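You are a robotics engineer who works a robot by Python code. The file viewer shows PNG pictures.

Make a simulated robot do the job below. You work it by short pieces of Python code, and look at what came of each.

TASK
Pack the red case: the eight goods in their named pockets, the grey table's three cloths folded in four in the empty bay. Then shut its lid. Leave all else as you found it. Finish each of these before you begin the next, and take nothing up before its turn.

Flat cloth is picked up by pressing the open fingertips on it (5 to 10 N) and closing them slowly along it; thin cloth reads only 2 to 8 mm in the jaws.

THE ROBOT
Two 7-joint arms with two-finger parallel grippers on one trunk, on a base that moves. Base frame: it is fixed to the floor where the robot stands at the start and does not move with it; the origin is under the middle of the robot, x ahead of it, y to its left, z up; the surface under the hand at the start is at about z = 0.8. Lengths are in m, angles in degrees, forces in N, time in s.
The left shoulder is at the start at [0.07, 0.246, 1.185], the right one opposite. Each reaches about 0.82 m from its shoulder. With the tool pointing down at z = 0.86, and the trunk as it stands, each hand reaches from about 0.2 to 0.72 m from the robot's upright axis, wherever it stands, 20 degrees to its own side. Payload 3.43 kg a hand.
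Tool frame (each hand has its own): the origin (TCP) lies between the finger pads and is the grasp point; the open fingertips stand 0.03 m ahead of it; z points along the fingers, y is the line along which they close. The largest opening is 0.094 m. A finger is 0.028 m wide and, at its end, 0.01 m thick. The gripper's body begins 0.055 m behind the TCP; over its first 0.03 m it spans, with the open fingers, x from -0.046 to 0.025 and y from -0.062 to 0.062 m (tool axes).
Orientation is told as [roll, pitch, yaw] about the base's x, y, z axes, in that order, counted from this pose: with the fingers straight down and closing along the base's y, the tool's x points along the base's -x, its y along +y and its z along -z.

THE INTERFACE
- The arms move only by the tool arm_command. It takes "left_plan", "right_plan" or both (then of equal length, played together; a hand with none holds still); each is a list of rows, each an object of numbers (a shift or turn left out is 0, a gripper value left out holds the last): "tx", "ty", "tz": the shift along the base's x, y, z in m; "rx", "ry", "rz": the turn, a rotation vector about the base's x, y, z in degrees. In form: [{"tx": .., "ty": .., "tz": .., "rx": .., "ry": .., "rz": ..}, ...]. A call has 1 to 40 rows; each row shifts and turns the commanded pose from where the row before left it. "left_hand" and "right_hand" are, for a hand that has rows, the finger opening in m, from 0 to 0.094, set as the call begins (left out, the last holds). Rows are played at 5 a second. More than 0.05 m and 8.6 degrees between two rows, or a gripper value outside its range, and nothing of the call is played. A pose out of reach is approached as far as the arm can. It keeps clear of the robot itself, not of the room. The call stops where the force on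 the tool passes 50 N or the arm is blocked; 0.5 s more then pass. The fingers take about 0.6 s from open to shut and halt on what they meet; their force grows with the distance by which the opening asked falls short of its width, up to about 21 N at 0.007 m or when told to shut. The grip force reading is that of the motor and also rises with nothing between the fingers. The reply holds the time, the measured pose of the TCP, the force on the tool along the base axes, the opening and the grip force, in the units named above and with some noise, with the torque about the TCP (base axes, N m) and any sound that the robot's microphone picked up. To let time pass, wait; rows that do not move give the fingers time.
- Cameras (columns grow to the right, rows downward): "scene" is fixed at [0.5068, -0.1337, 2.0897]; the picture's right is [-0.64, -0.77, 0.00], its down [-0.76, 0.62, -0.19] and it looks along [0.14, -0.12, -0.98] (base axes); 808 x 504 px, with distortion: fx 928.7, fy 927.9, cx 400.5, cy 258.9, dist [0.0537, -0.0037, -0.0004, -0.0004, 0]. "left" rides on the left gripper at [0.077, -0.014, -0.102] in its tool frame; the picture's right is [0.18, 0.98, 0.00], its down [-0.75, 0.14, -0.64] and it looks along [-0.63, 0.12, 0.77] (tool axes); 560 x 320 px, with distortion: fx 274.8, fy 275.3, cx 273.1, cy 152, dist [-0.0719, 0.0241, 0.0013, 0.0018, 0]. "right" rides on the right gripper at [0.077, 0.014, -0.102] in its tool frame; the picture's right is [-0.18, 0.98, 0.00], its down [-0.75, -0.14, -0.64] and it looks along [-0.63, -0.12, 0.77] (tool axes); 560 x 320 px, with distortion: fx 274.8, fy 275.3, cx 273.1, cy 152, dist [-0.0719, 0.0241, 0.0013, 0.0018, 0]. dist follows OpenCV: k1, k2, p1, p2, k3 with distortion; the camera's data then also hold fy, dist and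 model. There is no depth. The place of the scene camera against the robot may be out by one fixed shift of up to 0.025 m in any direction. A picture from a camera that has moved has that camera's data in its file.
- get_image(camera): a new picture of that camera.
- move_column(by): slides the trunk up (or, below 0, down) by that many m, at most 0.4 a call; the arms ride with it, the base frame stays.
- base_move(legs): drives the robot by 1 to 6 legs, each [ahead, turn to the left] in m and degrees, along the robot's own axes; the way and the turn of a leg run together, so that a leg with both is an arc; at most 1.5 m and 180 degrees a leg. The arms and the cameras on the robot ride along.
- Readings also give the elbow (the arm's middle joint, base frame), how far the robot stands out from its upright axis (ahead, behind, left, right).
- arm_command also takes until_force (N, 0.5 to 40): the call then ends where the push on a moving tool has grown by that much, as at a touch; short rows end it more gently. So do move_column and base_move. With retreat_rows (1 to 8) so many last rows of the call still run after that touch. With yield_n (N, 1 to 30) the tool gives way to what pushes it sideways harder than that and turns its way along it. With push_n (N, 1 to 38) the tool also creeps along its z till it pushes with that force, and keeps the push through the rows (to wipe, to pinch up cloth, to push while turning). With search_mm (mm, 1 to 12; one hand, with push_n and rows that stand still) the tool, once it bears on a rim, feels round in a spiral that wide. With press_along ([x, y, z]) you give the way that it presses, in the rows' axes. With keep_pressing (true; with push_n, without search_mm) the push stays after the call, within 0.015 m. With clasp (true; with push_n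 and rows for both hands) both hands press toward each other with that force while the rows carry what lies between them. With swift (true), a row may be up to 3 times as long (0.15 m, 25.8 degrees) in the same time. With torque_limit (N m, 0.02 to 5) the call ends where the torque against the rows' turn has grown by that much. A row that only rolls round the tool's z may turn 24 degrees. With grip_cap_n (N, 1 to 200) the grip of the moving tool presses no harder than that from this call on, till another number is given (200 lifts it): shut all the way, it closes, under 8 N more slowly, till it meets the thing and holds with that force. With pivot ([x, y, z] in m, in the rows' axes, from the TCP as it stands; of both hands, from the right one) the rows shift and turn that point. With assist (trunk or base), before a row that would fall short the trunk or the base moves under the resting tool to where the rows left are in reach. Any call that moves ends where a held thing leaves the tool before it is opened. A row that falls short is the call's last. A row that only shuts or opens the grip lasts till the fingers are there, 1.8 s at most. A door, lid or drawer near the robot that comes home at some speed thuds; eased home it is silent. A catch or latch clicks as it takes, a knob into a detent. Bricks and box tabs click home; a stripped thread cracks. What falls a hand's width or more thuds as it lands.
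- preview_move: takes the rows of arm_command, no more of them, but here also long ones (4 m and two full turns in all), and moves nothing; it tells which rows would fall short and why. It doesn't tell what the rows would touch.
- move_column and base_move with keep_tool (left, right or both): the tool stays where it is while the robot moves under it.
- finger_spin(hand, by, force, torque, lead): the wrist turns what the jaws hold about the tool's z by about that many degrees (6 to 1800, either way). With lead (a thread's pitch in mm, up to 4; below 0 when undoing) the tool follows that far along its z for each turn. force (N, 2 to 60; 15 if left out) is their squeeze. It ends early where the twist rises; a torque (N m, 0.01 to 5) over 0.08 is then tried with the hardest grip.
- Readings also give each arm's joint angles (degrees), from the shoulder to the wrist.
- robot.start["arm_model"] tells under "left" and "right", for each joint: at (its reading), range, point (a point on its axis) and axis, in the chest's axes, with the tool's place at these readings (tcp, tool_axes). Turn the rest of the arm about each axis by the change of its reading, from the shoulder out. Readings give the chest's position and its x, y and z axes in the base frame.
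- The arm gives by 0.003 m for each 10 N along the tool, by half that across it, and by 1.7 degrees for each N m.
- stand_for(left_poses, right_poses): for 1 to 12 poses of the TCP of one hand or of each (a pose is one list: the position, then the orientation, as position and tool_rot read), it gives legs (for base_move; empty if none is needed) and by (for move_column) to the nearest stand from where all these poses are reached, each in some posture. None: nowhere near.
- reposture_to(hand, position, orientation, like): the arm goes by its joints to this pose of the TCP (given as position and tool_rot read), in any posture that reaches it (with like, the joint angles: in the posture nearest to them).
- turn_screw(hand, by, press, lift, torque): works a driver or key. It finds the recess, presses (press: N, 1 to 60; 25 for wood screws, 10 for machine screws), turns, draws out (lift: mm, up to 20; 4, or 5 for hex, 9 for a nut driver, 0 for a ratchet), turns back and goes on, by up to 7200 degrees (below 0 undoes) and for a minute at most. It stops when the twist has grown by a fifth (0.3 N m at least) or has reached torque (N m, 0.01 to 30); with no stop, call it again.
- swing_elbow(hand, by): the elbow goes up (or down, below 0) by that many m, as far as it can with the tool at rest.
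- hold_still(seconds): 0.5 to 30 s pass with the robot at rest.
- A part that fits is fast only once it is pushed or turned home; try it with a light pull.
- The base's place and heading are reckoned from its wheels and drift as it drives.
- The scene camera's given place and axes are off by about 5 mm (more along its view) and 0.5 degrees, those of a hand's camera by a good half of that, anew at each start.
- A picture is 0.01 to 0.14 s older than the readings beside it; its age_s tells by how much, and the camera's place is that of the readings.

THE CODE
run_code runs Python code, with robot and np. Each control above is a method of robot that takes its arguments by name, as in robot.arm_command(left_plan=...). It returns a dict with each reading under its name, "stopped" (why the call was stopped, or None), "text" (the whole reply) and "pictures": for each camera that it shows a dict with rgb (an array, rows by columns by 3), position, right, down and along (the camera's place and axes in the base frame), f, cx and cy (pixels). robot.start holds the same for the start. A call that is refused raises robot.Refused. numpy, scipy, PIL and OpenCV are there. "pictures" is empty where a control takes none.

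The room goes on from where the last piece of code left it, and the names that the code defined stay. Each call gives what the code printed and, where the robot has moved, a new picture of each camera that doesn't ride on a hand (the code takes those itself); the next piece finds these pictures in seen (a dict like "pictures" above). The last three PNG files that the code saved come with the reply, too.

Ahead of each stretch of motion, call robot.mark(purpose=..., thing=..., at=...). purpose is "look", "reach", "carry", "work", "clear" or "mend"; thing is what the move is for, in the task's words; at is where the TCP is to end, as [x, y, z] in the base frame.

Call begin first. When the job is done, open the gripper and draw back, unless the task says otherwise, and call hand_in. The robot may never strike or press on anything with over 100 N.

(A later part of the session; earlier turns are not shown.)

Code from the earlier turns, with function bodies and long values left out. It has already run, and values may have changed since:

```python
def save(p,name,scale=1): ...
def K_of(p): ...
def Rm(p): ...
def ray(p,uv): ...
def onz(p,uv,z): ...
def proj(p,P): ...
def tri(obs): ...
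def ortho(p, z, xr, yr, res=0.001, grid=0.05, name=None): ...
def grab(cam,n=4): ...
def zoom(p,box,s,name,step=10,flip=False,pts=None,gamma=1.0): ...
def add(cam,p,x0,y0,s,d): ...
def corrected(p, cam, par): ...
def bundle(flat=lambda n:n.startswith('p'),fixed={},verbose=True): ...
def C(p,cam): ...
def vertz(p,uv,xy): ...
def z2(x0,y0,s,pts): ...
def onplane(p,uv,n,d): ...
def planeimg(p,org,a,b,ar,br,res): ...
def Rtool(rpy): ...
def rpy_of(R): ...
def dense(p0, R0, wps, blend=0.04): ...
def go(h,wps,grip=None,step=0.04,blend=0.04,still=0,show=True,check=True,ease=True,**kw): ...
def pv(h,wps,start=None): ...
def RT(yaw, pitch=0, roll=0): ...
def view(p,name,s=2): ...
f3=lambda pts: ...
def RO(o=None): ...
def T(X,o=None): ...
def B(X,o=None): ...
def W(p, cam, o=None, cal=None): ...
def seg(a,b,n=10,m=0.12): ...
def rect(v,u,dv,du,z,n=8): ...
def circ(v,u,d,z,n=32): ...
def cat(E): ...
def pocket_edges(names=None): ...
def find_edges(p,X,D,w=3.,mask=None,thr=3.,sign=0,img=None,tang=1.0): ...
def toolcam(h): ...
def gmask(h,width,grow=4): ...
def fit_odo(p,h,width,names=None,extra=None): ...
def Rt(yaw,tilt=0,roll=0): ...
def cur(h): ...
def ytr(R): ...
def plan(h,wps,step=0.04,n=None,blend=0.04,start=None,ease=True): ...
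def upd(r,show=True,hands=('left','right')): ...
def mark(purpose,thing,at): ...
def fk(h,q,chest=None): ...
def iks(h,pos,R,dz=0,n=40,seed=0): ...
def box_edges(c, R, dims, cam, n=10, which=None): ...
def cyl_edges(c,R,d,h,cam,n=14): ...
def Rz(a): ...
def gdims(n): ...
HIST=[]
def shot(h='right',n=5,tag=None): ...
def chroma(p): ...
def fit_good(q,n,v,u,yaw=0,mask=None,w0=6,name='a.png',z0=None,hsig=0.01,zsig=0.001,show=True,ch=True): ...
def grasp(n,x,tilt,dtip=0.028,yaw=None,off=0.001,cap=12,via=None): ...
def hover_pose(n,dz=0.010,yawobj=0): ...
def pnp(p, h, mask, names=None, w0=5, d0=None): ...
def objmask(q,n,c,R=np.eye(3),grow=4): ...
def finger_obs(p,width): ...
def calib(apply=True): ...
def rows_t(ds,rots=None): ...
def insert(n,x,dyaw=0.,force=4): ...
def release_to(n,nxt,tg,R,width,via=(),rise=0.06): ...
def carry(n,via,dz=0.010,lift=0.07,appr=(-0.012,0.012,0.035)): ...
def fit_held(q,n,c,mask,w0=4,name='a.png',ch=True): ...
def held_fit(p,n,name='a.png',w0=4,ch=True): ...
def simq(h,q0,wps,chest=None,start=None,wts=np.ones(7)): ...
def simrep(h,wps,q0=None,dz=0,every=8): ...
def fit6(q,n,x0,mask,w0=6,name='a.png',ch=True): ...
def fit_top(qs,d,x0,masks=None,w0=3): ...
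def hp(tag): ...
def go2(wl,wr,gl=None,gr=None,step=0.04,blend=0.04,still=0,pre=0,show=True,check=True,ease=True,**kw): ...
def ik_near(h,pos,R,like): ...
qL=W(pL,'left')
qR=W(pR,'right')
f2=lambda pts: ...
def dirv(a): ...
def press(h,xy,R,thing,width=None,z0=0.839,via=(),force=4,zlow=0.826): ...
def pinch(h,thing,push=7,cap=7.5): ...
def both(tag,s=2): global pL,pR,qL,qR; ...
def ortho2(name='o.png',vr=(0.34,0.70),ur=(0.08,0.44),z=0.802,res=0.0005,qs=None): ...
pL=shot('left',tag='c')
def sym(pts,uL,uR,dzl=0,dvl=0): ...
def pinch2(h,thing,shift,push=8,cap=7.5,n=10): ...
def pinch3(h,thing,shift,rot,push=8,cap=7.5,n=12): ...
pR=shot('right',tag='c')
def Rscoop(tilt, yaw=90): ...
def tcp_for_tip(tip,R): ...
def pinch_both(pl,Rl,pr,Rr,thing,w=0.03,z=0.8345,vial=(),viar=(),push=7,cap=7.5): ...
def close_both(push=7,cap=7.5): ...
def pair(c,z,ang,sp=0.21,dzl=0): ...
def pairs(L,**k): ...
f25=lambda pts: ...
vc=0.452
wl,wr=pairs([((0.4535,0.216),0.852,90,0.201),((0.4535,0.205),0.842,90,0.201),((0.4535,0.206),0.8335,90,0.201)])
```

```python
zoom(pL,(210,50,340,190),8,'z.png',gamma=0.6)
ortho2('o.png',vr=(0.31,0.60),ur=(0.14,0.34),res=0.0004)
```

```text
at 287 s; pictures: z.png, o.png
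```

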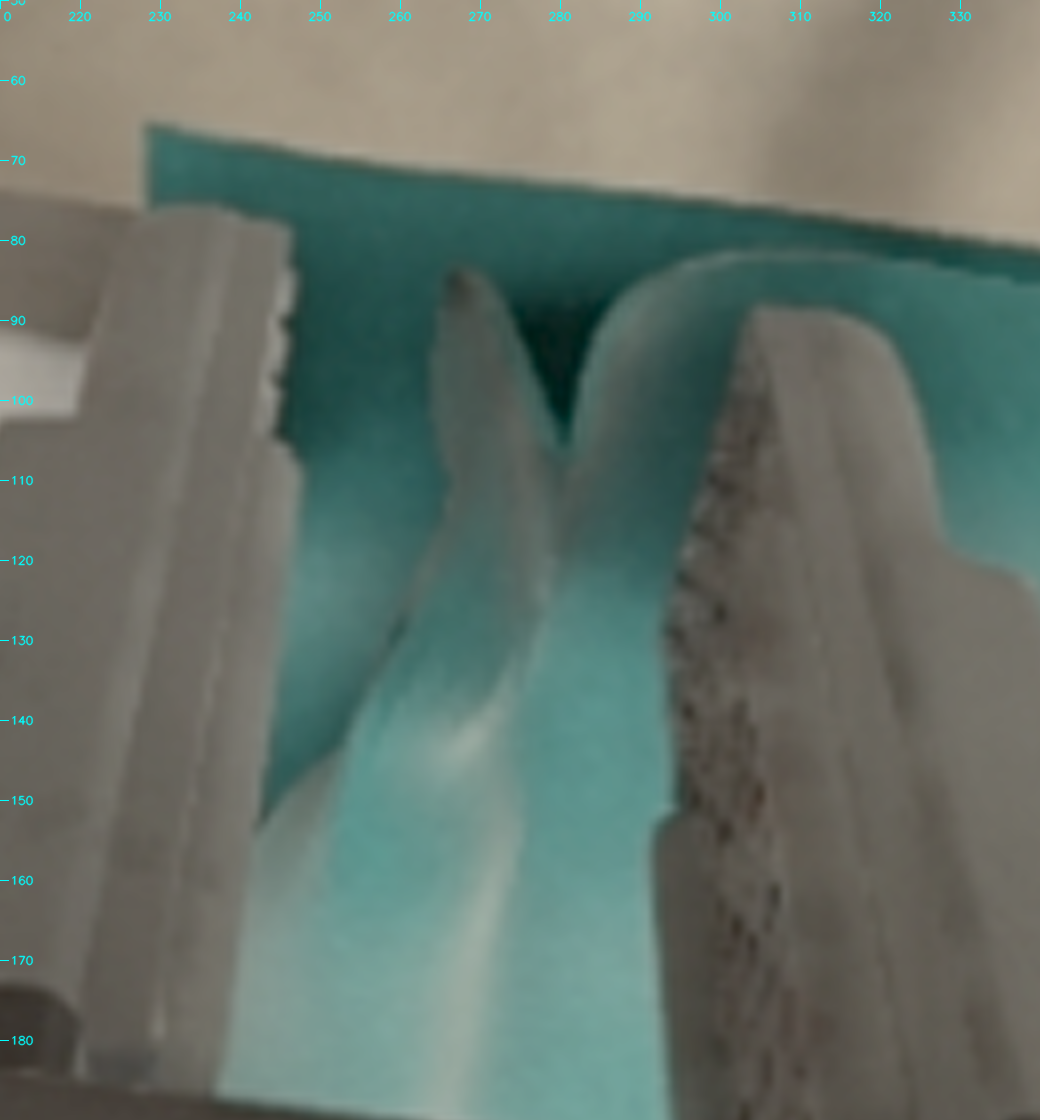

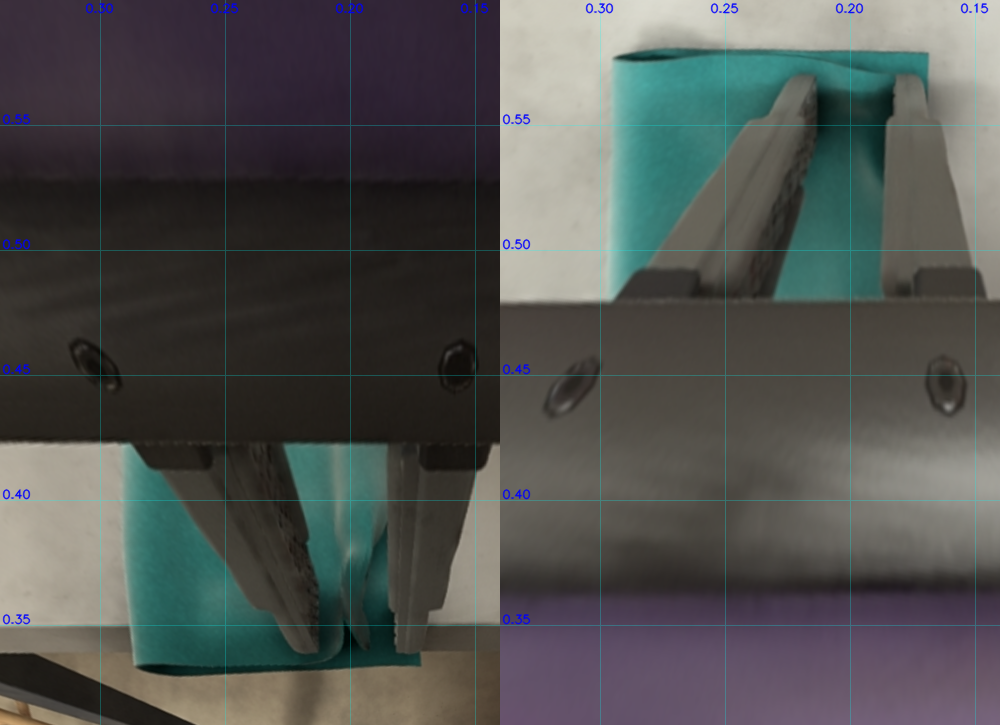

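```python
def tcp_low(tip,R,w):
    # TCP for the lower finger's inner tip edge at tip
    y=R[:,1]*np.sign(R[2,1]) if abs(R[2,1])>1e-6 else R[:,1]
    return np.array(tip,float)-R[:,2]*0.03+y*w/2
Rs=Rscoop(50); w=0.045; us=0.233
print(tcp_low([0.322,us,0.81],Rs,w),tcp_low([0.346,us,0.785],Rs,w))
wl=[([0.352,0.197,0.87],Rt(0)),([0.37,0.26,0.93],Rt(-15)),([0.42,0.42,0.98],Rt(-55)),([0.45,0.50,0.98],Rt(-75)),([0.46,0.53,0.98],Rt(-80))]
wr=[([0.557,0.197,0.87],Rt(180)),([0.53,0.19,0.91],Rt(160)),([0.45,0.20,0.92],Rscoop(15,120)),([0.36,0.225,0.90],Rscoop(38,95)),(tcp_low([0.318,us,0.815],Rs,w),Rs)]
wr2=[(tcp_low([0.325,us,0.785],Rs,w),Rs),(tcp_low([0.346,us,0.785],Rs,w),Rs)]
simrep('left',wl); simrep('right',wr+wr2)
print(robot.preview_move(left_plan=plan('left',wl,0.04,30)+[dict(tx=0.)]*4,right_plan=plan('right',wr,0.04,30)+plan('right',wr2,0.04,4,start=wr[-1]))['text'])
PL=plan('left',wl,0.04,24);PR=plan('right',wr,0.04,24)
pl,pr=cur('left')[0].copy(),cur('right')[0].copy()
for a,b in zip(PL,PR):
    pl+=RO()@[a['tx'],a['ty'],a['tz']]; pr+=RO()@[b['tx'],b['ty'],b['tz']]; print(pl.round(3),pr.round(3),round(np.linalg.norm(pl-pr),3))
```

```text
[0.3135 0.233  0.8465] [0.3375 0.233  0.8215]
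[ 96. -13.  49. 102. -78. -56. 117.] [0.37 0.44 1.25]
[103.  -7.  54. 109. -73. -59. 112.] [0.37 0.47 1.29]
[108.   4.  55. 117. -71. -62.  97.] [0.36 0.53 1.32]
[110.  13.  55. 121. -70. -64.  81.] [0.35 0.57 1.32]
[111.  23.  54. 123. -69. -67.  65.] [0.33 0.62 1.33]
[112.  32.  54. 124. -67. -70.  47.] [0.3  0.65 1.32]
[113.  40.  53. 124. -66. -74.  30.] [0.27 0.68 1.32]
[112.  47.  53. 121. -65. -77.  12.] [0.25 0.71 1.31]
[111.  52.  54. 117. -64. -80.  -6.] [0.23 0.72 1.3 ]
[111.  54.  54. 116. -64. -80. -11.] [0.22 0.73 1.29]
min elbow u [0.374 0.443 1.251]
[ 91.  26.  51.  92. -75. -60. -86.] [ 0.47 -0.05  1.23]
[ 99.  29.  51. 101. -70. -64. -74.] [ 0.47 -0.07  1.27]
[105.  30.  49. 109. -71. -63. -54.] [ 0.46 -0.08  1.29]
[109.  29.  45. 118. -82. -60. -27.] [ 0.46 -0.07  1.31]
[112.  25.  44. 125. -92. -61.   2.] [ 0.46 -0.06  1.32]
[ 111.   19.   44.  131. -101.  -69.   34.] [ 0.47 -0.03  1.32]
[ 106.    7.   44.  134. -106.  -85.   70.] [0.47 0.03 1.3 ]
[ 100.  -11.   43.  131.  -98. -105.  104.] [0.44 0.12 1.27]
[  80.  -21.   34.  117.  -94. -126.  125.] [0.41 0.16 1.17]
[  80.  -19.   34.  116.  -98. -123.  122.] [0.42 0.15 1.17]
min elbow u [ 0.464 -0.079  1.294]
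every row is in reach
[0.352 0.198 0.844] [0.557 0.197 0.846] 0.205
[0.352 0.198 0.863] [0.556 0.197 0.868] 0.204
[0.355 0.208 0.881] [0.55  0.195 0.881] 0.195
[0.36  0.224 0.896] [0.543 0.193 0.891] 0.185
[0.364 0.24  0.911] [0.535 0.192 0.901] 0.178
[0.369 0.256 0.923] [0.527 0.191 0.908] 0.172
[0.374 0.272 0.932] [0.518 0.191 0.911] 0.167
[0.379 0.287 0.939] [0.508 0.193 0.913] 0.163
[0.383 0.303 0.943] [0.499 0.194 0.914] 0.161
[0.388 0.319 0.948] [0.489 0.195 0.915] 0.163
[0.393 0.334 0.953] [0.479 0.196 0.916] 0.167
[0.398 0.35  0.958] [0.469 0.198 0.918] 0.173
[0.403 0.366 0.963] [0.46  0.199 0.919] 0.182
[0.408 0.381 0.968] [0.449 0.201 0.919] 0.191
[0.413 0.397 0.973] [0.436 0.204 0.917] 0.202
[0.418 0.412 0.976] [0.422 0.208 0.914] 0.214
[0.423 0.428 0.979] [0.408 0.212 0.911] 0.228
[0.429 0.444 0.98 ] [0.395 0.215 0.908] 0.242
[0.435 0.459 0.98 ] [0.381 0.219 0.905] 0.257
[0.441 0.475 0.98 ] [0.366 0.223 0.9  ] 0.275
[0.447 0.491 0.98 ] [0.349 0.227 0.888] 0.296
[0.453 0.509 0.98 ] [0.33  0.23  0.871] 0.324
[0.458 0.524 0.98 ] [0.316 0.232 0.857] 0.347
[0.46 0.53 0.98] [0.309 0.233 0.852] 0.357
at 287 s; pictures: scene
```

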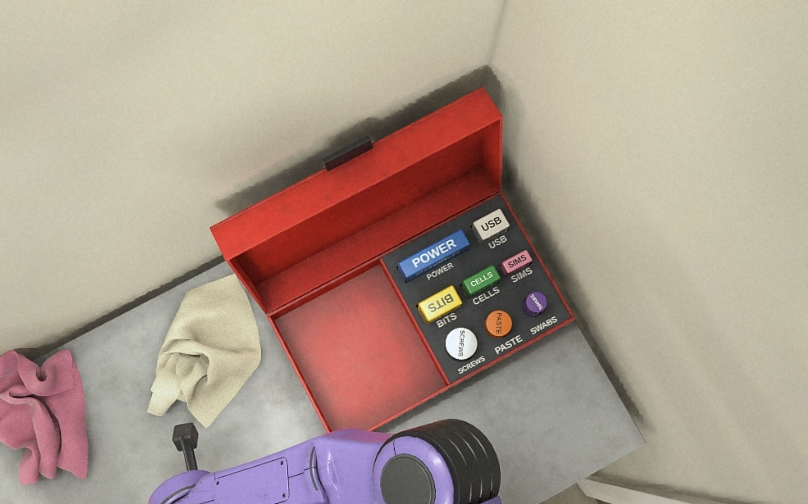

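```python
def go2t(wl,nl,wr,nr,dl=0,dr=0,gl=None,gr=None,blend=0.04,still=0,**kw):
    z=[dict(tx=0.)]
    a=z*dl+plan('left',wl,0.04,nl,blend); b=z*dr+plan('right',wr,0.04,nr,blend)
    n=max(len(a),len(b))+still; a+=z*(n-len(a)); b+=z*(n-len(b)); assert n<=40
    t=robot.preview_move(left_plan=a,right_plan=b)['text']
    if 'every row is in reach' not in t: print('PREVIEW:',t); raise RuntimeError('preview')
    k=dict(left_plan=a,right_plan=b)
    if gl is not None: k['left_hand']=float(gl)
    if gr is not None: k['right_hand']=float(gr)
    return upd(robot.arm_command(**k,**kw))
mark('clear','teal cloth',[0.557,0.197,0.87])
go2([([0.3516,0.1978,0.862],Rt(0))],[([0.557,0.1974,0.862],Rt(180))],step=0.015,ease=False)
wl=[([0.355,0.21,0.90],Rt(0)),([0.375,0.28,0.95],Rt(-18)),([0.42,0.42,0.98],Rt(-55)),([0.45,0.50,0.98],Rt(-75))]
wr=[([0.555,0.19,0.895],Rt(170)),([0.53,0.185,0.91],Rt(150)),([0.45,0.20,0.92],Rscoop(15,118)),([0.36,0.225,0.90],Rscoop(38,95)),(tcp_low([0.318,us,0.812],Rs,w),Rs)]
mark('reach','teal cloth',wr[-1][0])
go2t(wl,14,wr,24)
both('scoop pre')
```

```text
left t 288.6 vuz [0.3516 0.1978 0.8614] ytr [-0.1 -0.1  0.1] F [0.6 0.5 0.2] w 0.0296 gf 0.1 elb [0.37 0.45 1.27] q [100, -12, 52, 105, -75, -57, 117]
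right t 288.6 vuz [0.5563 0.1978 0.8619] ytr [179.7   0.1   0.2] F [-1.3 -0.3 -0.8] w 0.0303 gf 0.1 elb [ 0.47 -0.06  1.25] q [95, 27, 51, 95, -71, -63, -84]
left t 293.9 vuz [0.4501 0.5005 0.9794] ytr [-74.8   0.1  -0.2] F [ 0.1 -0.2  0.4] w 0.0296 gf 0.1 elb [0.23 0.72 1.3 ] q [110, 52, 55, 118, -65, -80, -2]
right t 293.9 vuz [0.3096 0.2328 0.8479] ytr [ 90.2  -0.1 -49.8] F [-0.9 -1.4 -1.1] w 0.0303 gf 0.1 elb [0.42 0.16 1.18] q [81, -20, 37, 120, -90, -131, 127]
at 294 s; pictures: scene, hands.png
```

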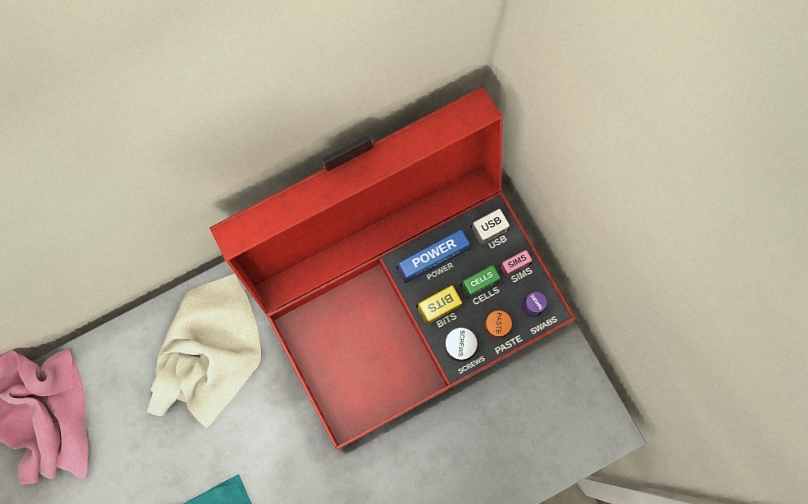

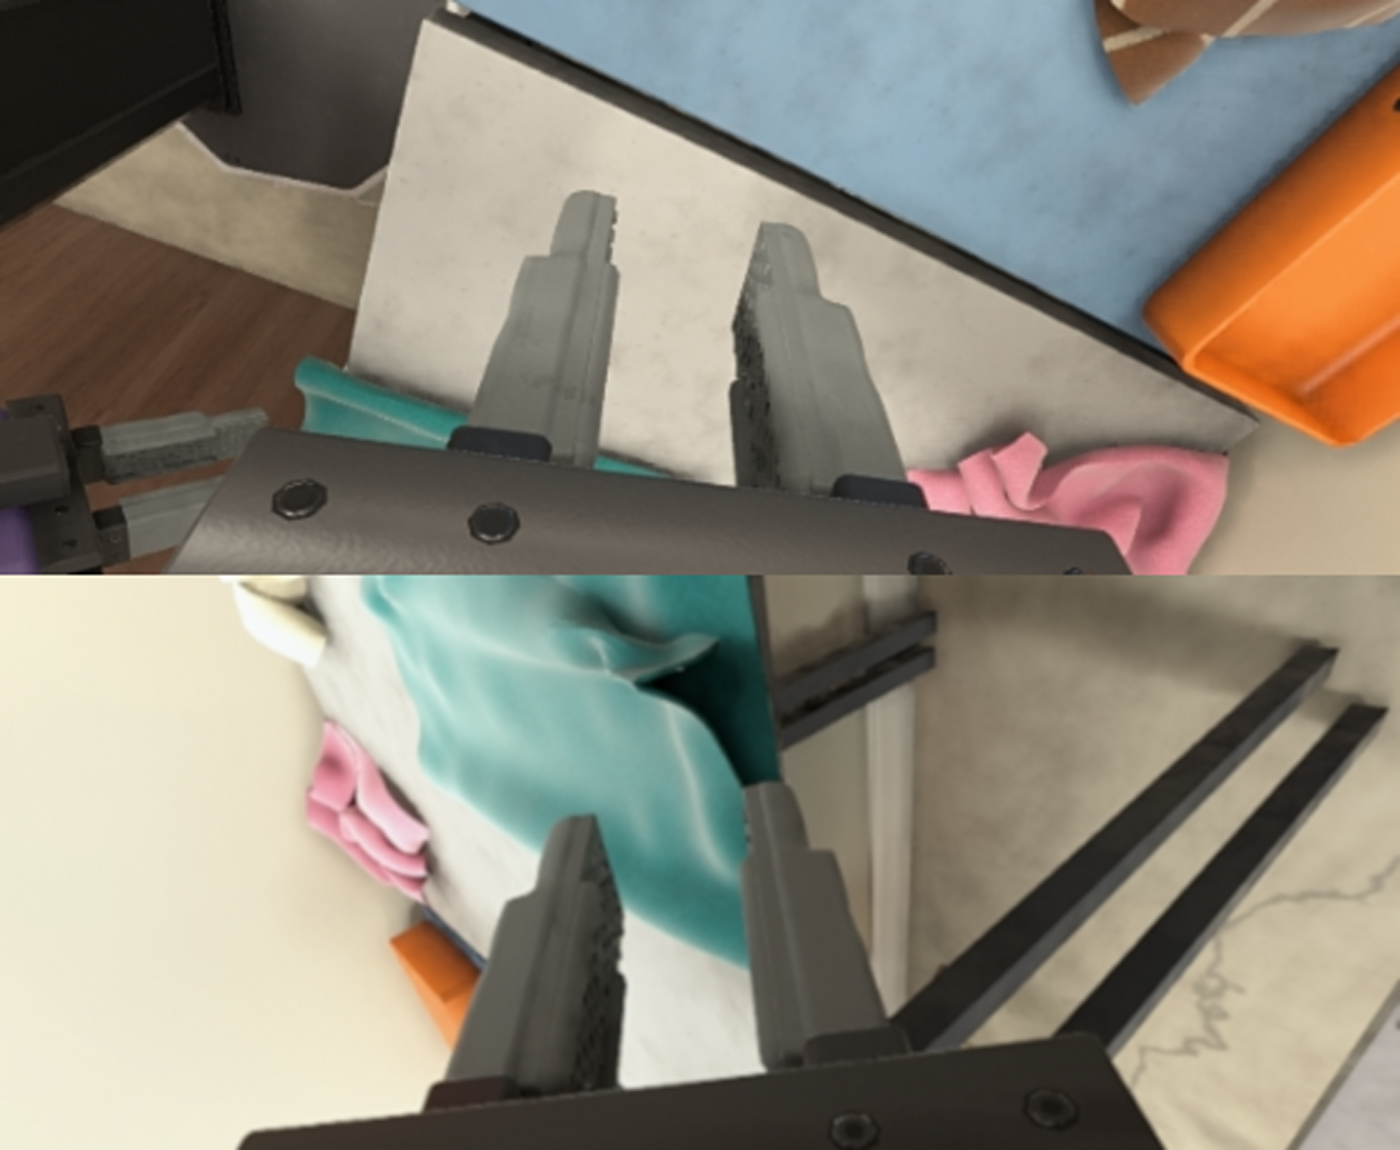

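```python
pO=[h_ for h_ in HIST if h_[0]=='c opened L'][-1]; qO=W(pO[2],'left')
def lines_at_u(qa,pa,qb,pb,u):
    A=[];b=[]
    for q,p in((qa,pa),(qb,pb)):
        d=ray(q,np.array(p,float)); n=np.cross(d[0],d[1]); A.append(n); b.append(n@q['position'])
    A.append([0,1,0]); b.append(u)
    return np.linalg.solve(np.array(A),np.array(b))
for u in(0.2,0.22): print(lines_at_u(qO,f25([[650,177],[850,200]]),qR,f25([[765,680-575],[778,778-575]]),u))
print('top',lines_at_u(qO,f25([[780,206],[880,218]]),qR,f25([[715,735-575],[745,785-575]]),0.222))
zoom(pR,(200,0,340,180),6,'z.png',gamma=0.8,pts=proj(qR,np.array([[0.351,u,0.8005] for u in np.arange(0.17,0.3,0.01)])))
print(qR['position'])
```

```text
[0.3372 0.2    0.7919]
[0.3356 0.22   0.7928]
top [0.3319 0.222  0.808 ]
[0.2215 0.1538 0.9017]
at 294 s; pictures: z.png
```

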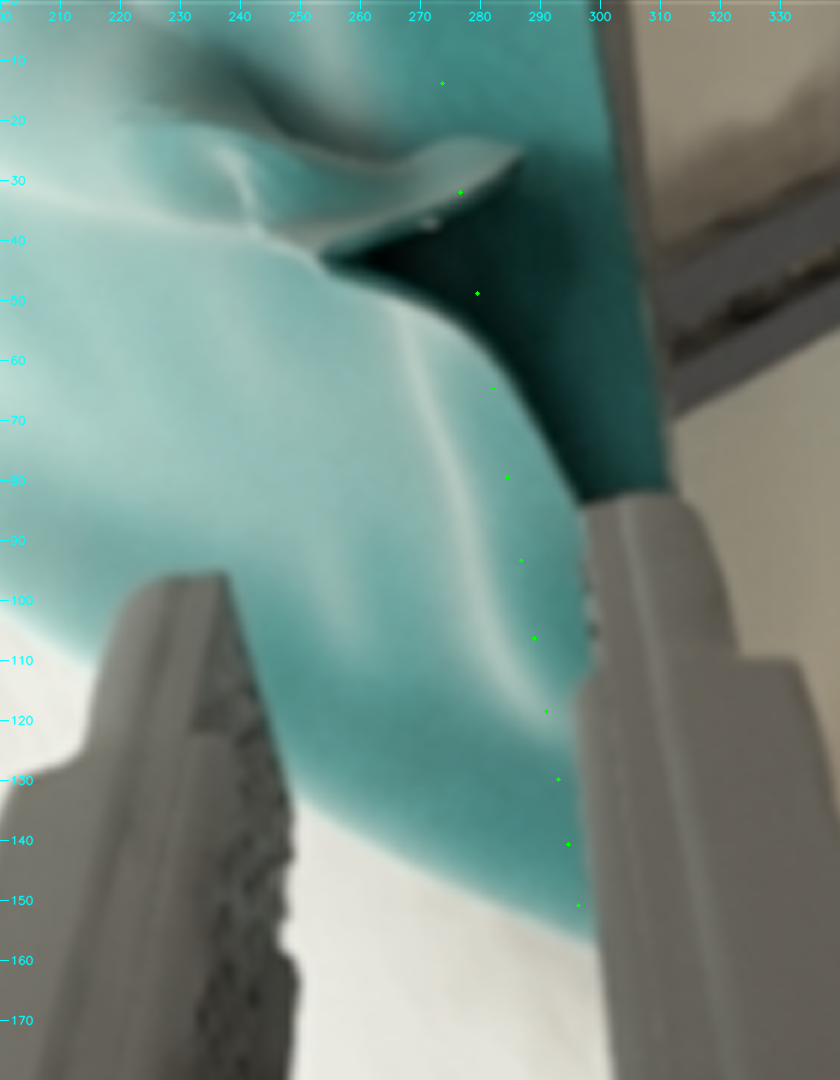

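```python
w=0.05; us=0.231
tp=lambda v,z:(tcp_low([v,us,z],Rs,w),Rs)
mark('reach','teal cloth',tp(0.347,0.804)[0])
go('right',[tp(0.319,0.79),tp(0.328,0.779),tp(0.3455,0.781),tp(0.3465,0.805)],grip=w,step=0.008,blend=0.006,still=1)
both('scoop under')
```

```text
right t 296.7 vuz [0.3392 0.2312 0.8433] ytr [ 90.1  -0.  -50.3] F [-0.7 -0.4 -1.3] w 0.0503 gf 0.0 elb [0.44 0.11 1.16] q [77, -9, 39, 119, -99, -133, 120]
at 297 s; pictures: scene, hands.png
```

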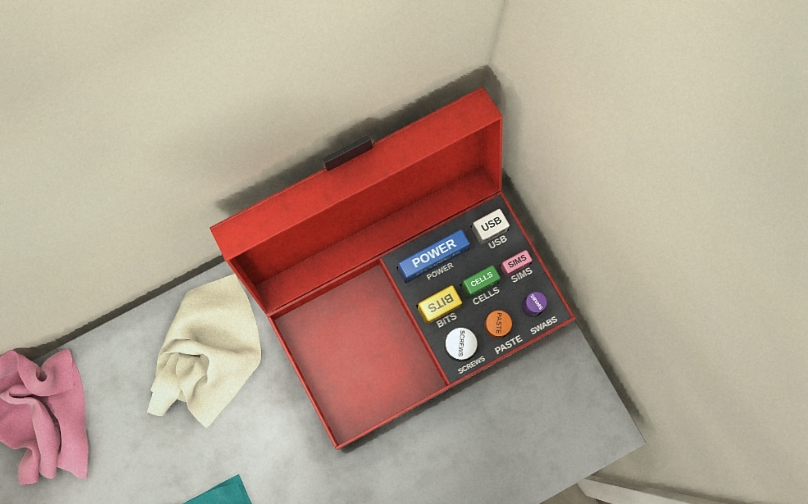

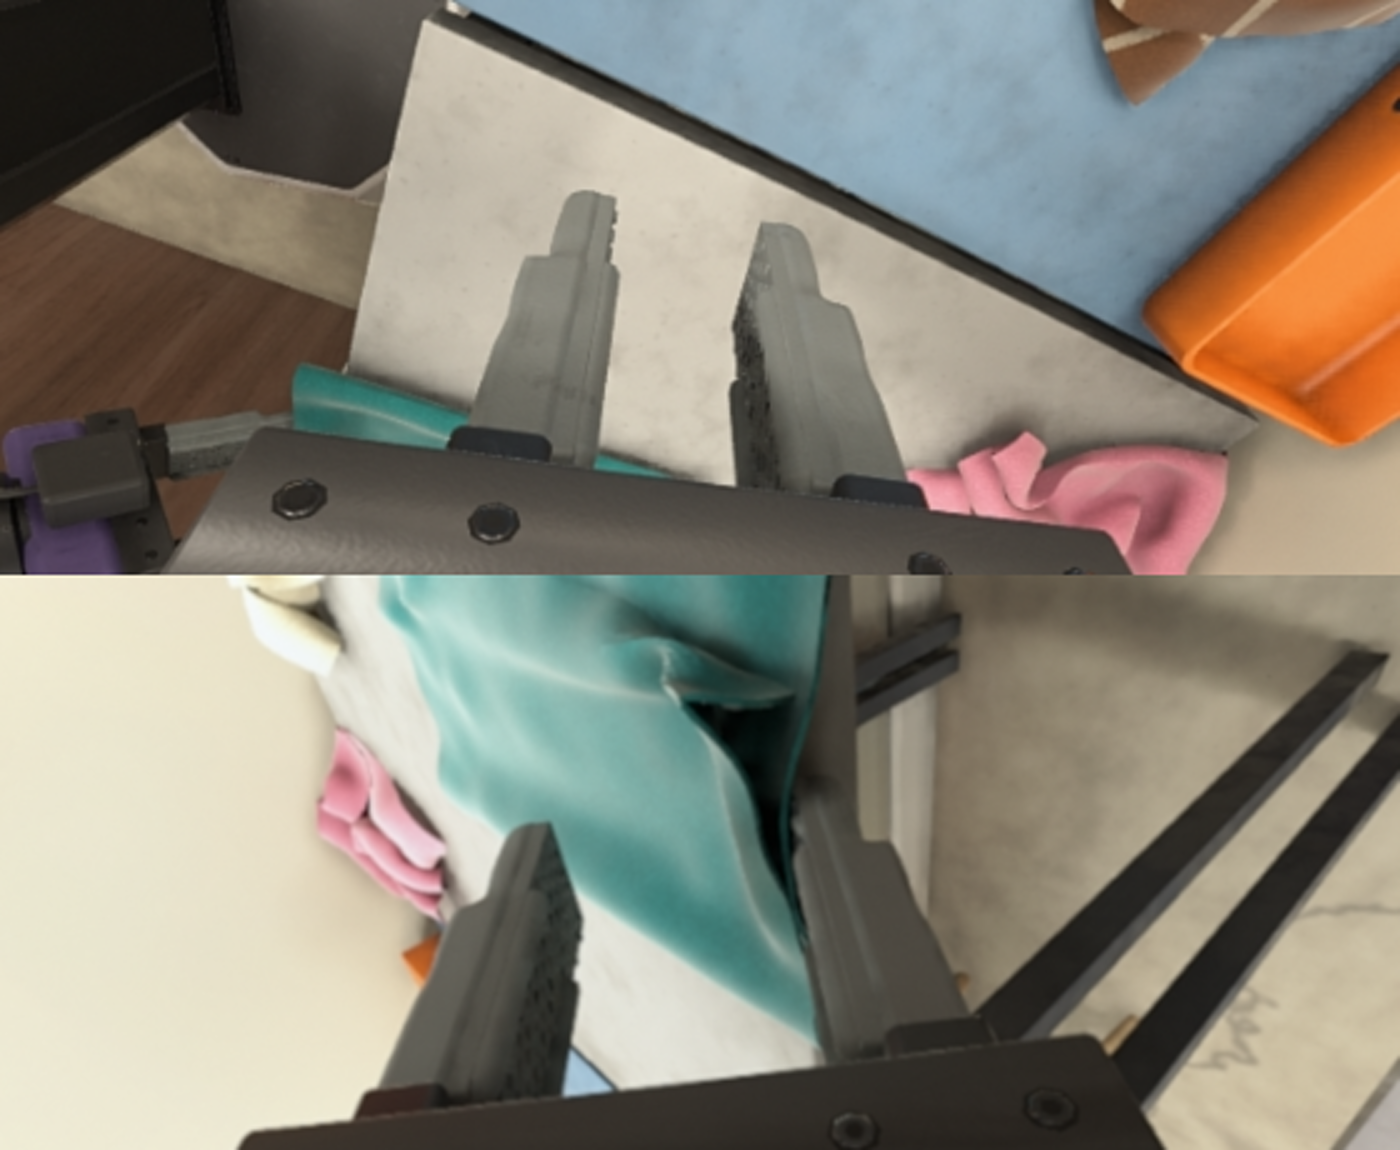

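```python
p,R=cur('right'); y=R[:,1]*np.sign(R[2,1]); z=R[:,2]; x=np.cross(y,z)
pts=[p+z*(0.03-d)-y*0.025+np.array([0,s,0]) for d in (0,0.01,0.02,0.03) for s in(-0.014,0,0.014)]
zoom(pR,(270,40,360,180),8,'z.png',gamma=0.6,pts=proj(qR,np.array(pts)))
```

```text
at 297 s; pictures: z.png
```

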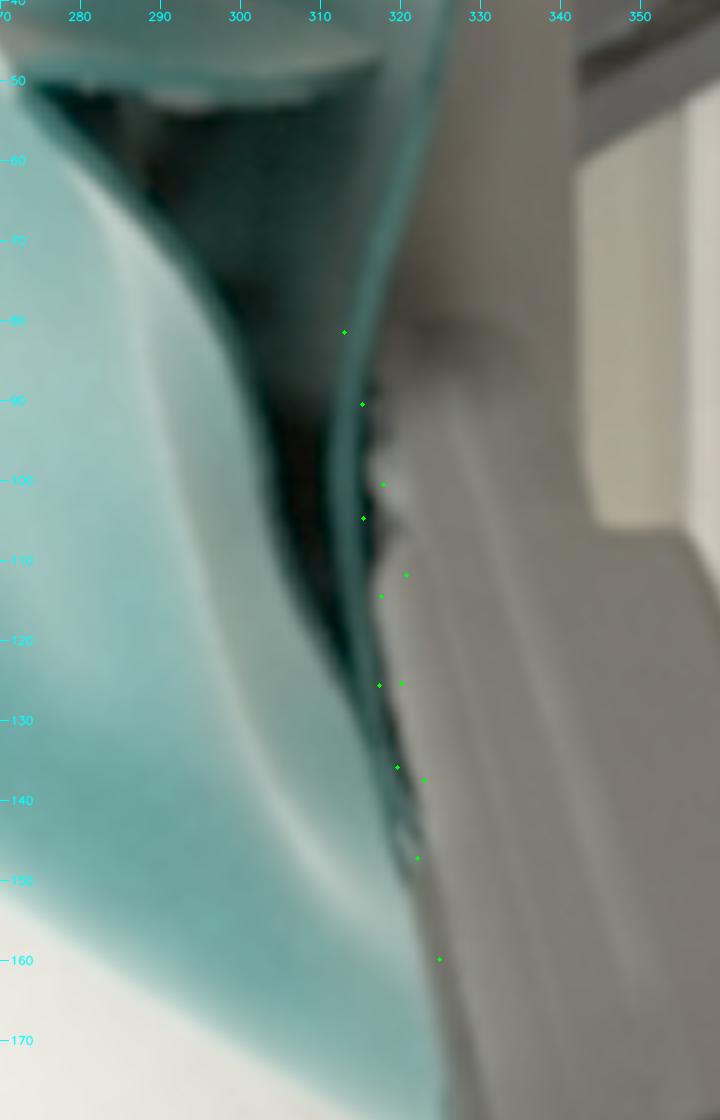

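```python
mark('work','teal cloth',cur('right')[0]+[-0.006,0,-0.002])
upd(robot.arm_command(right_plan=rows_t([(-0.002,0,0),(-0.002,0,-0.001),(-0.002,0,-0.001),(0,0,0),(0,0,0),(0,0,0)]),right_hand=0.0,grip_cap_n=7.5),hands=('right',))
both('scoop shut')
```

```text
right t 298.4 vuz [0.3334 0.2316 0.8413] ytr [ 89.8  -0.  -50.3] F [-1.4 -0.8 -2. ] w 0.0259 gf 0.2 elb [0.43 0.12 1.16] q [76, -10, 39, 119, -97, -134, 122]
at 299 s; pictures: scene, hands.png
```

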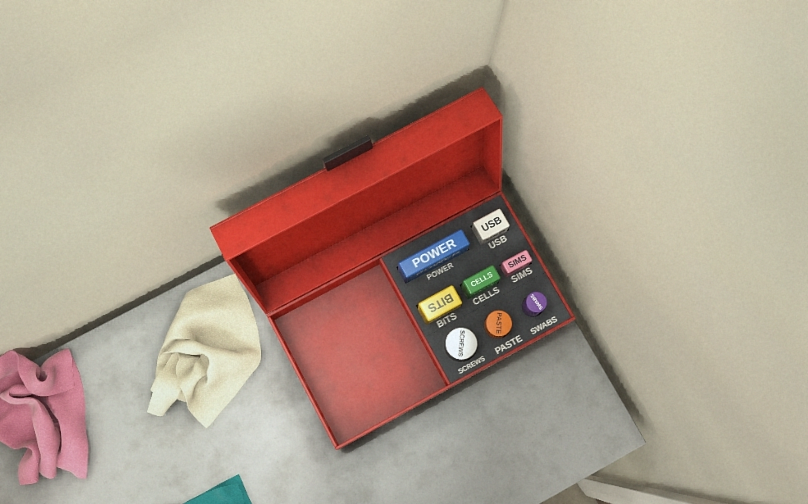

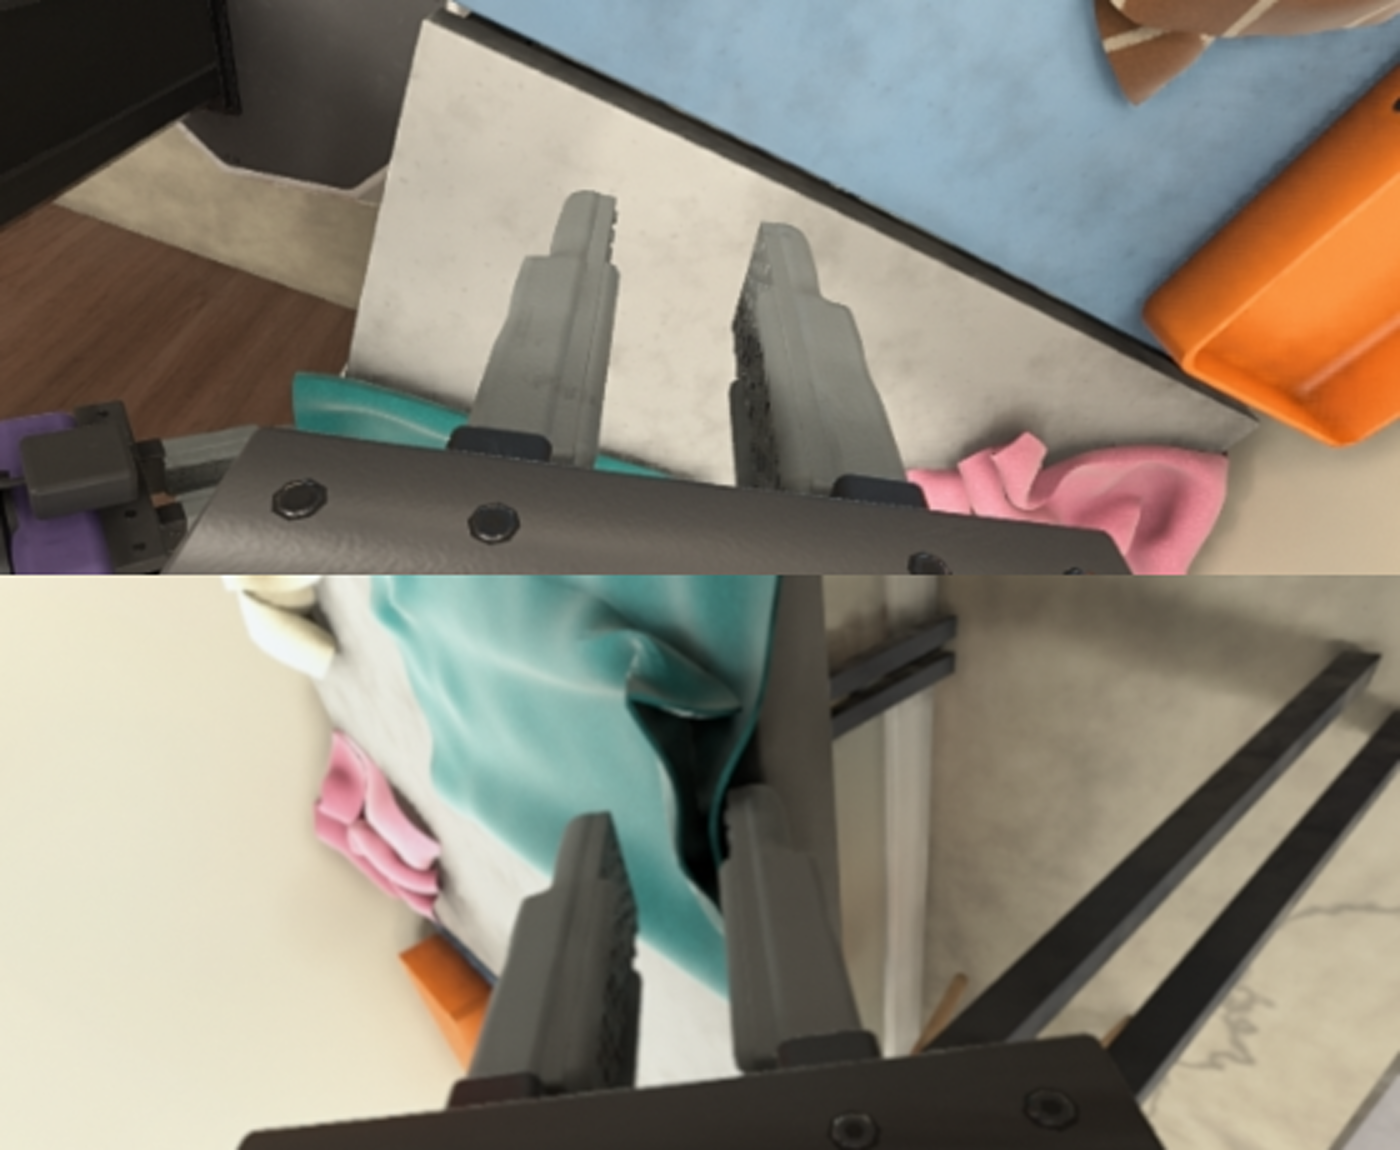

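```python
upd(robot.arm_command(right_plan=[dict(tx=0.)]*3,right_hand=0.0),hands=('right',))
both('scoop shut2'); zoom(pR,(200,0,340,180),6,'z.png',gamma=0.7)
```

```text
right t 300.4 vuz [0.3335 0.2319 0.841 ] ytr [ 89.9  -0.1 -50.3] F [-1.  -0.3 -2. ] w 0.003 gf 10.1 elb [0.43 0.12 1.16] q [76, -10, 39, 119, -97, -134, 122]
at 300 s; pictures: scene, hands.png, z.png
```

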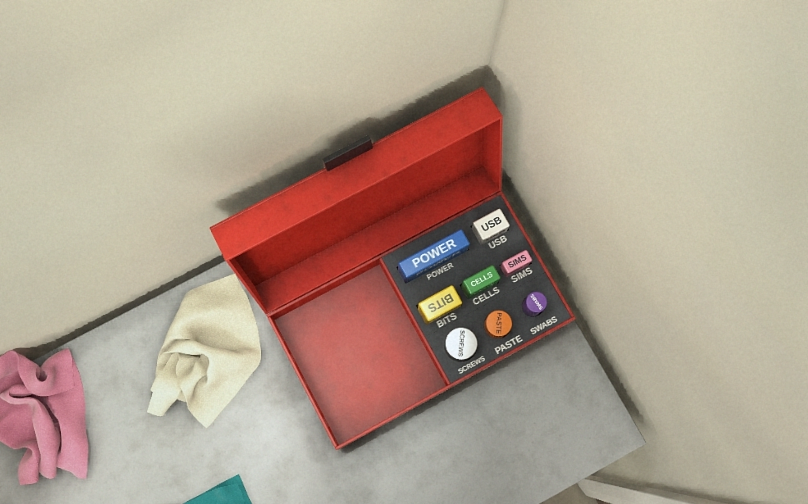

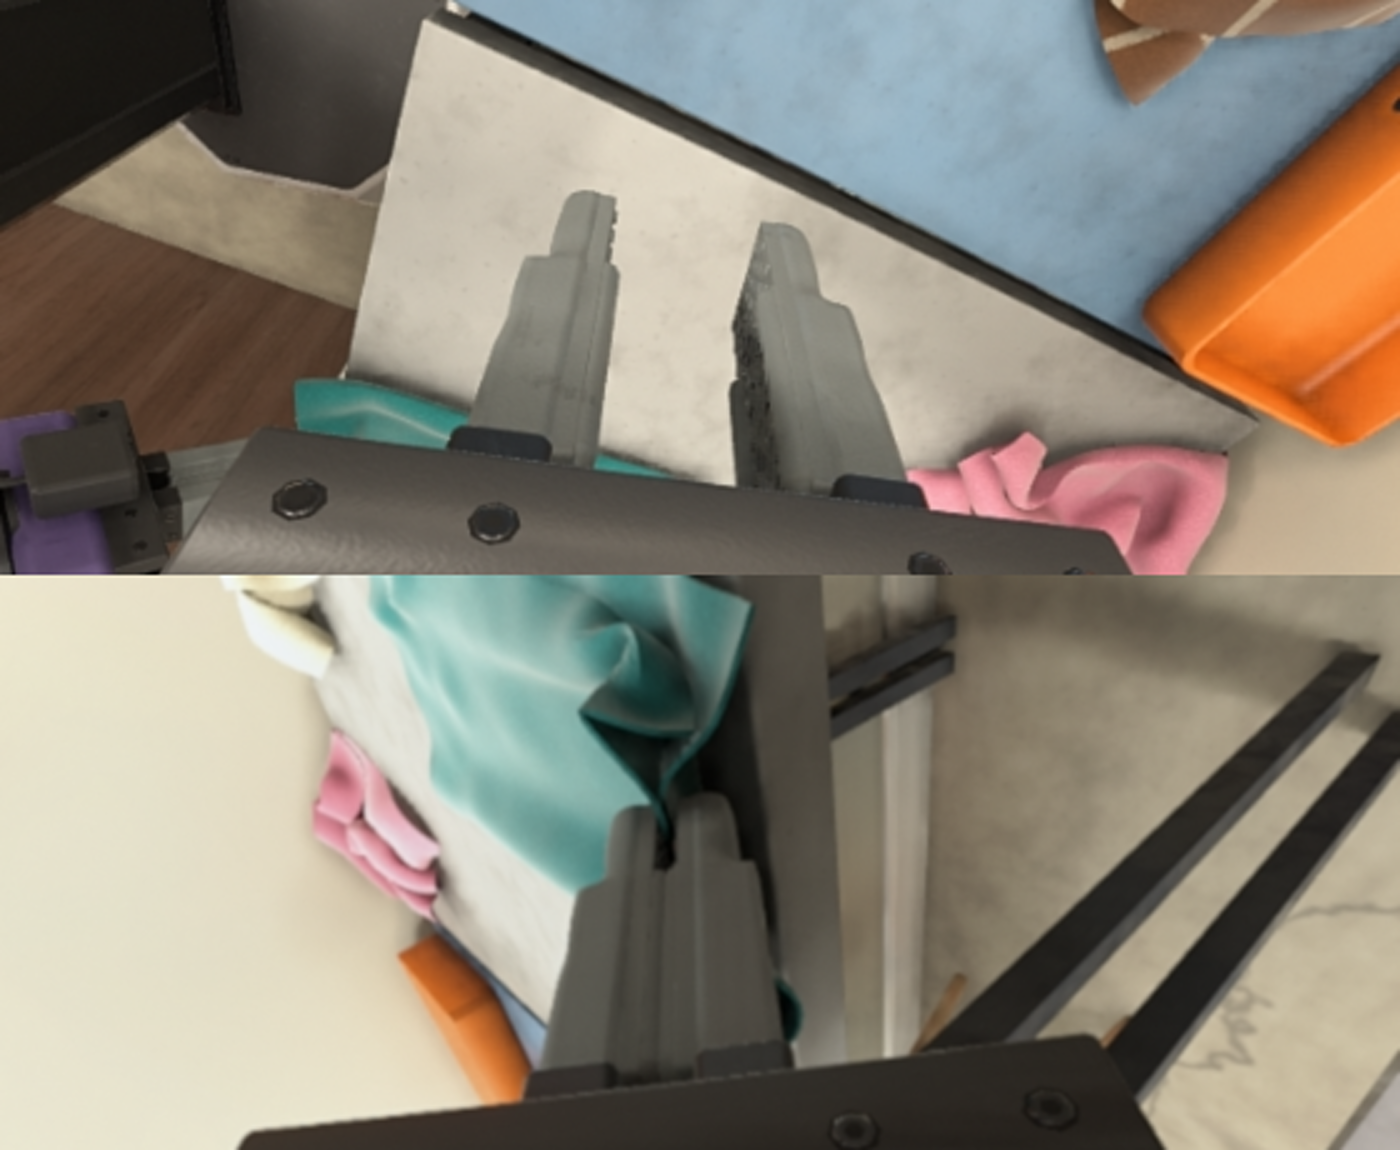

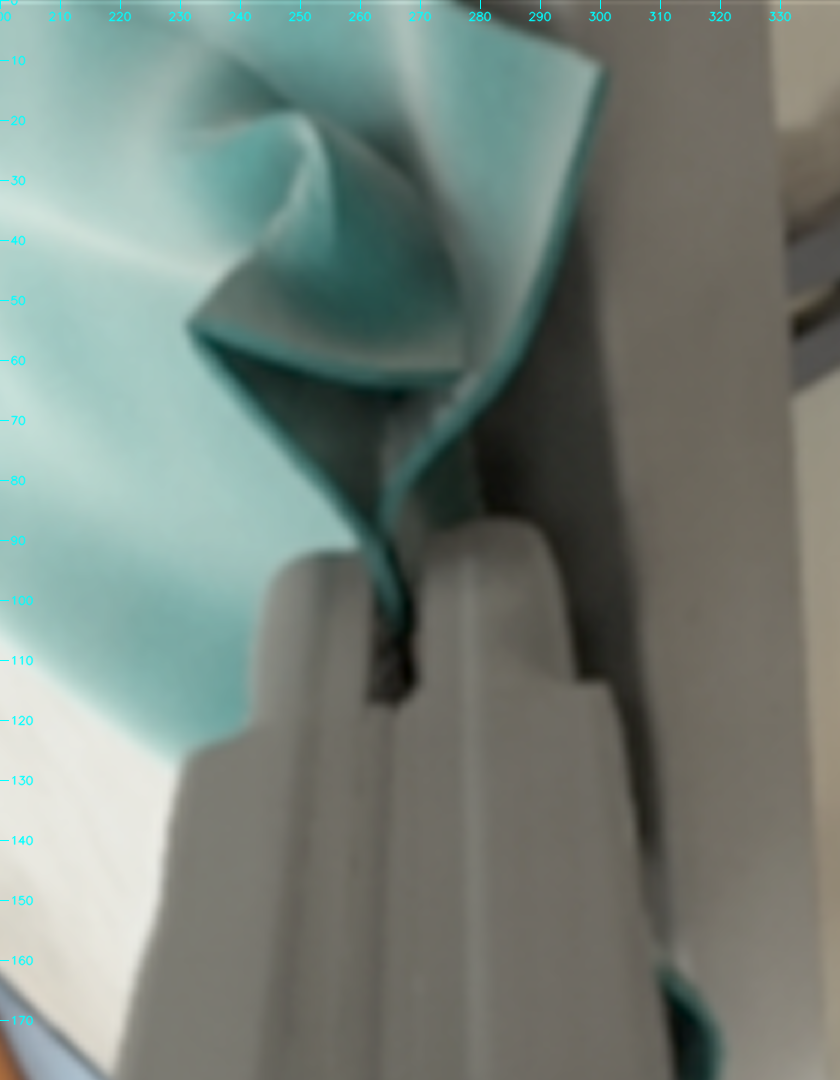

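```python
wr=[([0.35,0.232,0.885],Rscoop(42)),([0.405,0.232,0.975],Rscoop(20)),([0.475,0.228,1.06],Rscoop(3)),([0.52,0.20,1.115],Rt(90))]
wr3=[([0.55,0.08,1.125],Rt(90)),([0.565,-0.05,1.125],Rt(90)),([0.565,-0.05,1.09],Rt(90)),([0.70,-0.05,0.955],Rt(90)),([0.595,-0.05,0.85],Rscoop(15))]
simrep('right',wr+wr3,every=6)
mark('carry','teal cloth',wr[-1][0])
go('right',wr,grip=0.0,grip_cap_n=200,step=0.025,still=2)
both('strip hang')
```

```text
[  76.  -10.   39.  119.  -97. -134.  122.] [0.43 0.12 1.16]
[  90.   10.   54.  133. -100. -114.   93.] [0.47 0.03 1.23]
[ 96.  28.  68. 134. -86. -99.  63.] [ 0.47 -0.06  1.26]
[101.  37.  78. 123. -61. -98.  38.] [ 0.46 -0.1   1.29]
[ 106.   42.   82.  114.  -45. -106.   26.] [ 0.44 -0.13  1.31]
[ 107.   56.   82.  116.  -42. -112.   18.] [ 0.41 -0.19  1.3 ]
[ 107.   70.   83.  117.  -41. -117.    8.] [ 0.36 -0.24  1.28]
[ 106.   81.   83.  115.  -44. -119.   -3.] [ 0.31 -0.27  1.26]
[  98.   75.   79.  106.  -56. -105.  -15.] [ 0.34 -0.25  1.25]
[ 90.  63.  78.  87. -61. -94. -26.] [ 0.39 -0.22  1.24]
[ 83.  65.  77.  91. -75. -78. -28.] [ 0.38 -0.22  1.22]
[  76.   73.   72.  106. -102.  -61.  -17.] [ 0.34 -0.25  1.21]
[  76.   73.   72.  106. -102.  -61.  -17.] [ 0.34 -0.25  1.21]
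min elbow u [ 0.313 -0.269  1.26 ]
PREVIEW: right hand would fall short: row 4, 5, 6, 7 (row 4: the arm would meet the robot's body; short by 0.016 m and 3.0 degrees; another posture of the arm reaches the last pose; with assist the robot looks for a place from which the rows are in reach)
Traceback (most recent call last):
  File "code111", line 5, in <module>
    go('right',wr,grip=0.0,grip_cap_n=200,step=0.025,still=2)
    ~~^^^^^^^^^^^^^^^^^^^^^^^^^^^^^^^^^^^^^^^^^^^^^^^^^^^^^^^
  File "code9", line 55, in go
    print('PREVIEW:',pv['text']); raise RuntimeError('preview')
                                  ^^^^^^^^^^^^^^^^^^^^^^^^^^^^^
RuntimeError: preview
at 300 s; pictures: scene
```

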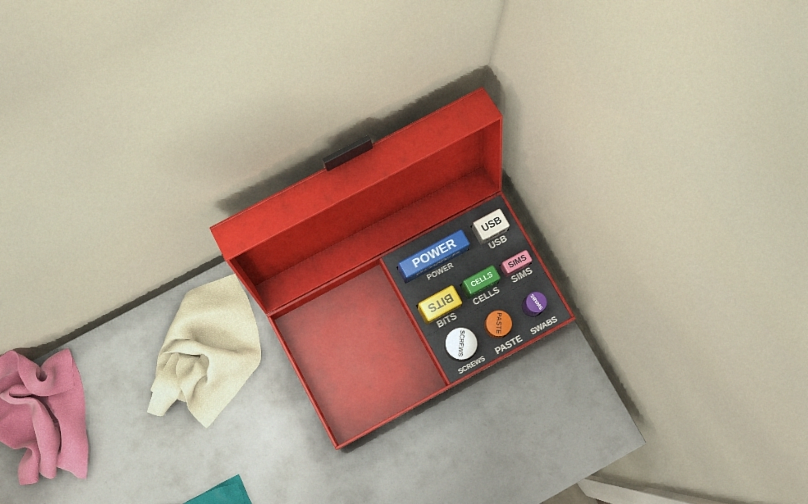

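```python
wr=[([0.352,0.232,0.862],Rscoop(32)),([0.385,0.232,0.915],Rscoop(10)),([0.44,0.232,1.0],Rt(90)),([0.485,0.225,1.07],Rt(90)),([0.52,0.20,1.115],Rt(90))]
simrep('right',wr+wr3,every=6)
print(robot.preview_move(right_plan=plan('right',wr,0.025))['text'])
```

```text
[  76.  -10.   39.  119.  -97. -134.  122.] [0.43 0.12 1.16]
[  84.    5.   48.  127. -107. -109.   94.] [0.47 0.05 1.19]
[ 91.  21.  58. 130. -98. -89.  66.] [ 0.48 -0.03  1.23]
[ 98.  32.  68. 126. -73. -86.  41.] [ 0.47 -0.08  1.27]
[106.  36.  74. 118. -53. -94.  29.] [ 0.45 -0.1   1.31]
[ 112.   45.   76.  114.  -43. -103.   21.] [ 0.43 -0.14  1.32]
[ 114.   61.   75.  117.  -42. -110.   12.] [ 0.39 -0.21  1.31]
[ 115.   76.   75.  116.  -41. -117.    1.] [ 0.33 -0.26  1.28]
[ 108.   78.   72.  111.  -52. -108.  -11.] [ 0.33 -0.26  1.26]
[ 98.  66.  70.  92. -59. -93. -25.] [ 0.38 -0.23  1.26]
[ 90.  63.  69.  88. -70. -78. -30.] [ 0.39 -0.21  1.24]
[  83.   72.   64.  106. -101.  -59.  -16.] [ 0.35 -0.25  1.22]
[  83.   72.   64.  106. -101.  -59.  -16.] [ 0.35 -0.25  1.22]
min elbow u [ 0.313 -0.269  1.267]
every row is in reach
at 300 s; pictures: scene
```

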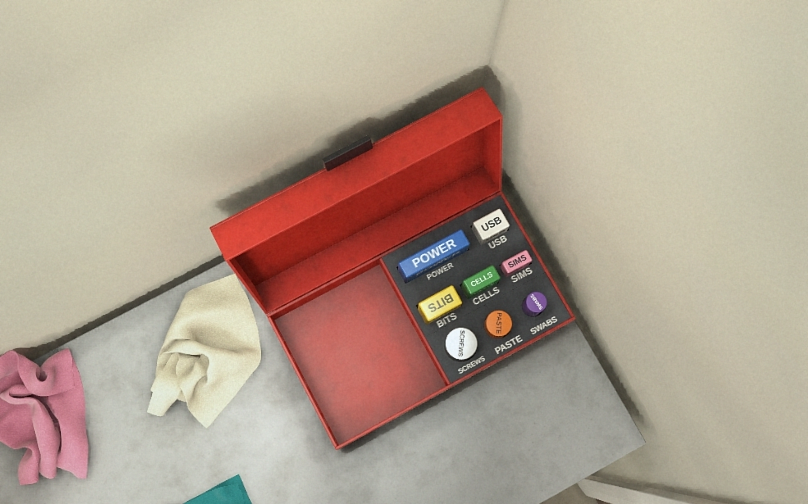

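```python
mark('carry','teal cloth',wr[-1][0])
go('right',wr,grip=0.0,grip_cap_n=200,step=0.025,still=2)
both('strip hang')
```

```text
right t 305.3 vuz [0.5194 0.1996 1.115 ] ytr [90.  -0.  -0.2] F [-1.  -0.4 -1.2] w 0.003 gf 10.6 elb [ 0.44 -0.13  1.33] q [113, 41, 76, 113, -42, -102, 23]
at 306 s; pictures: scene, hands.png
```

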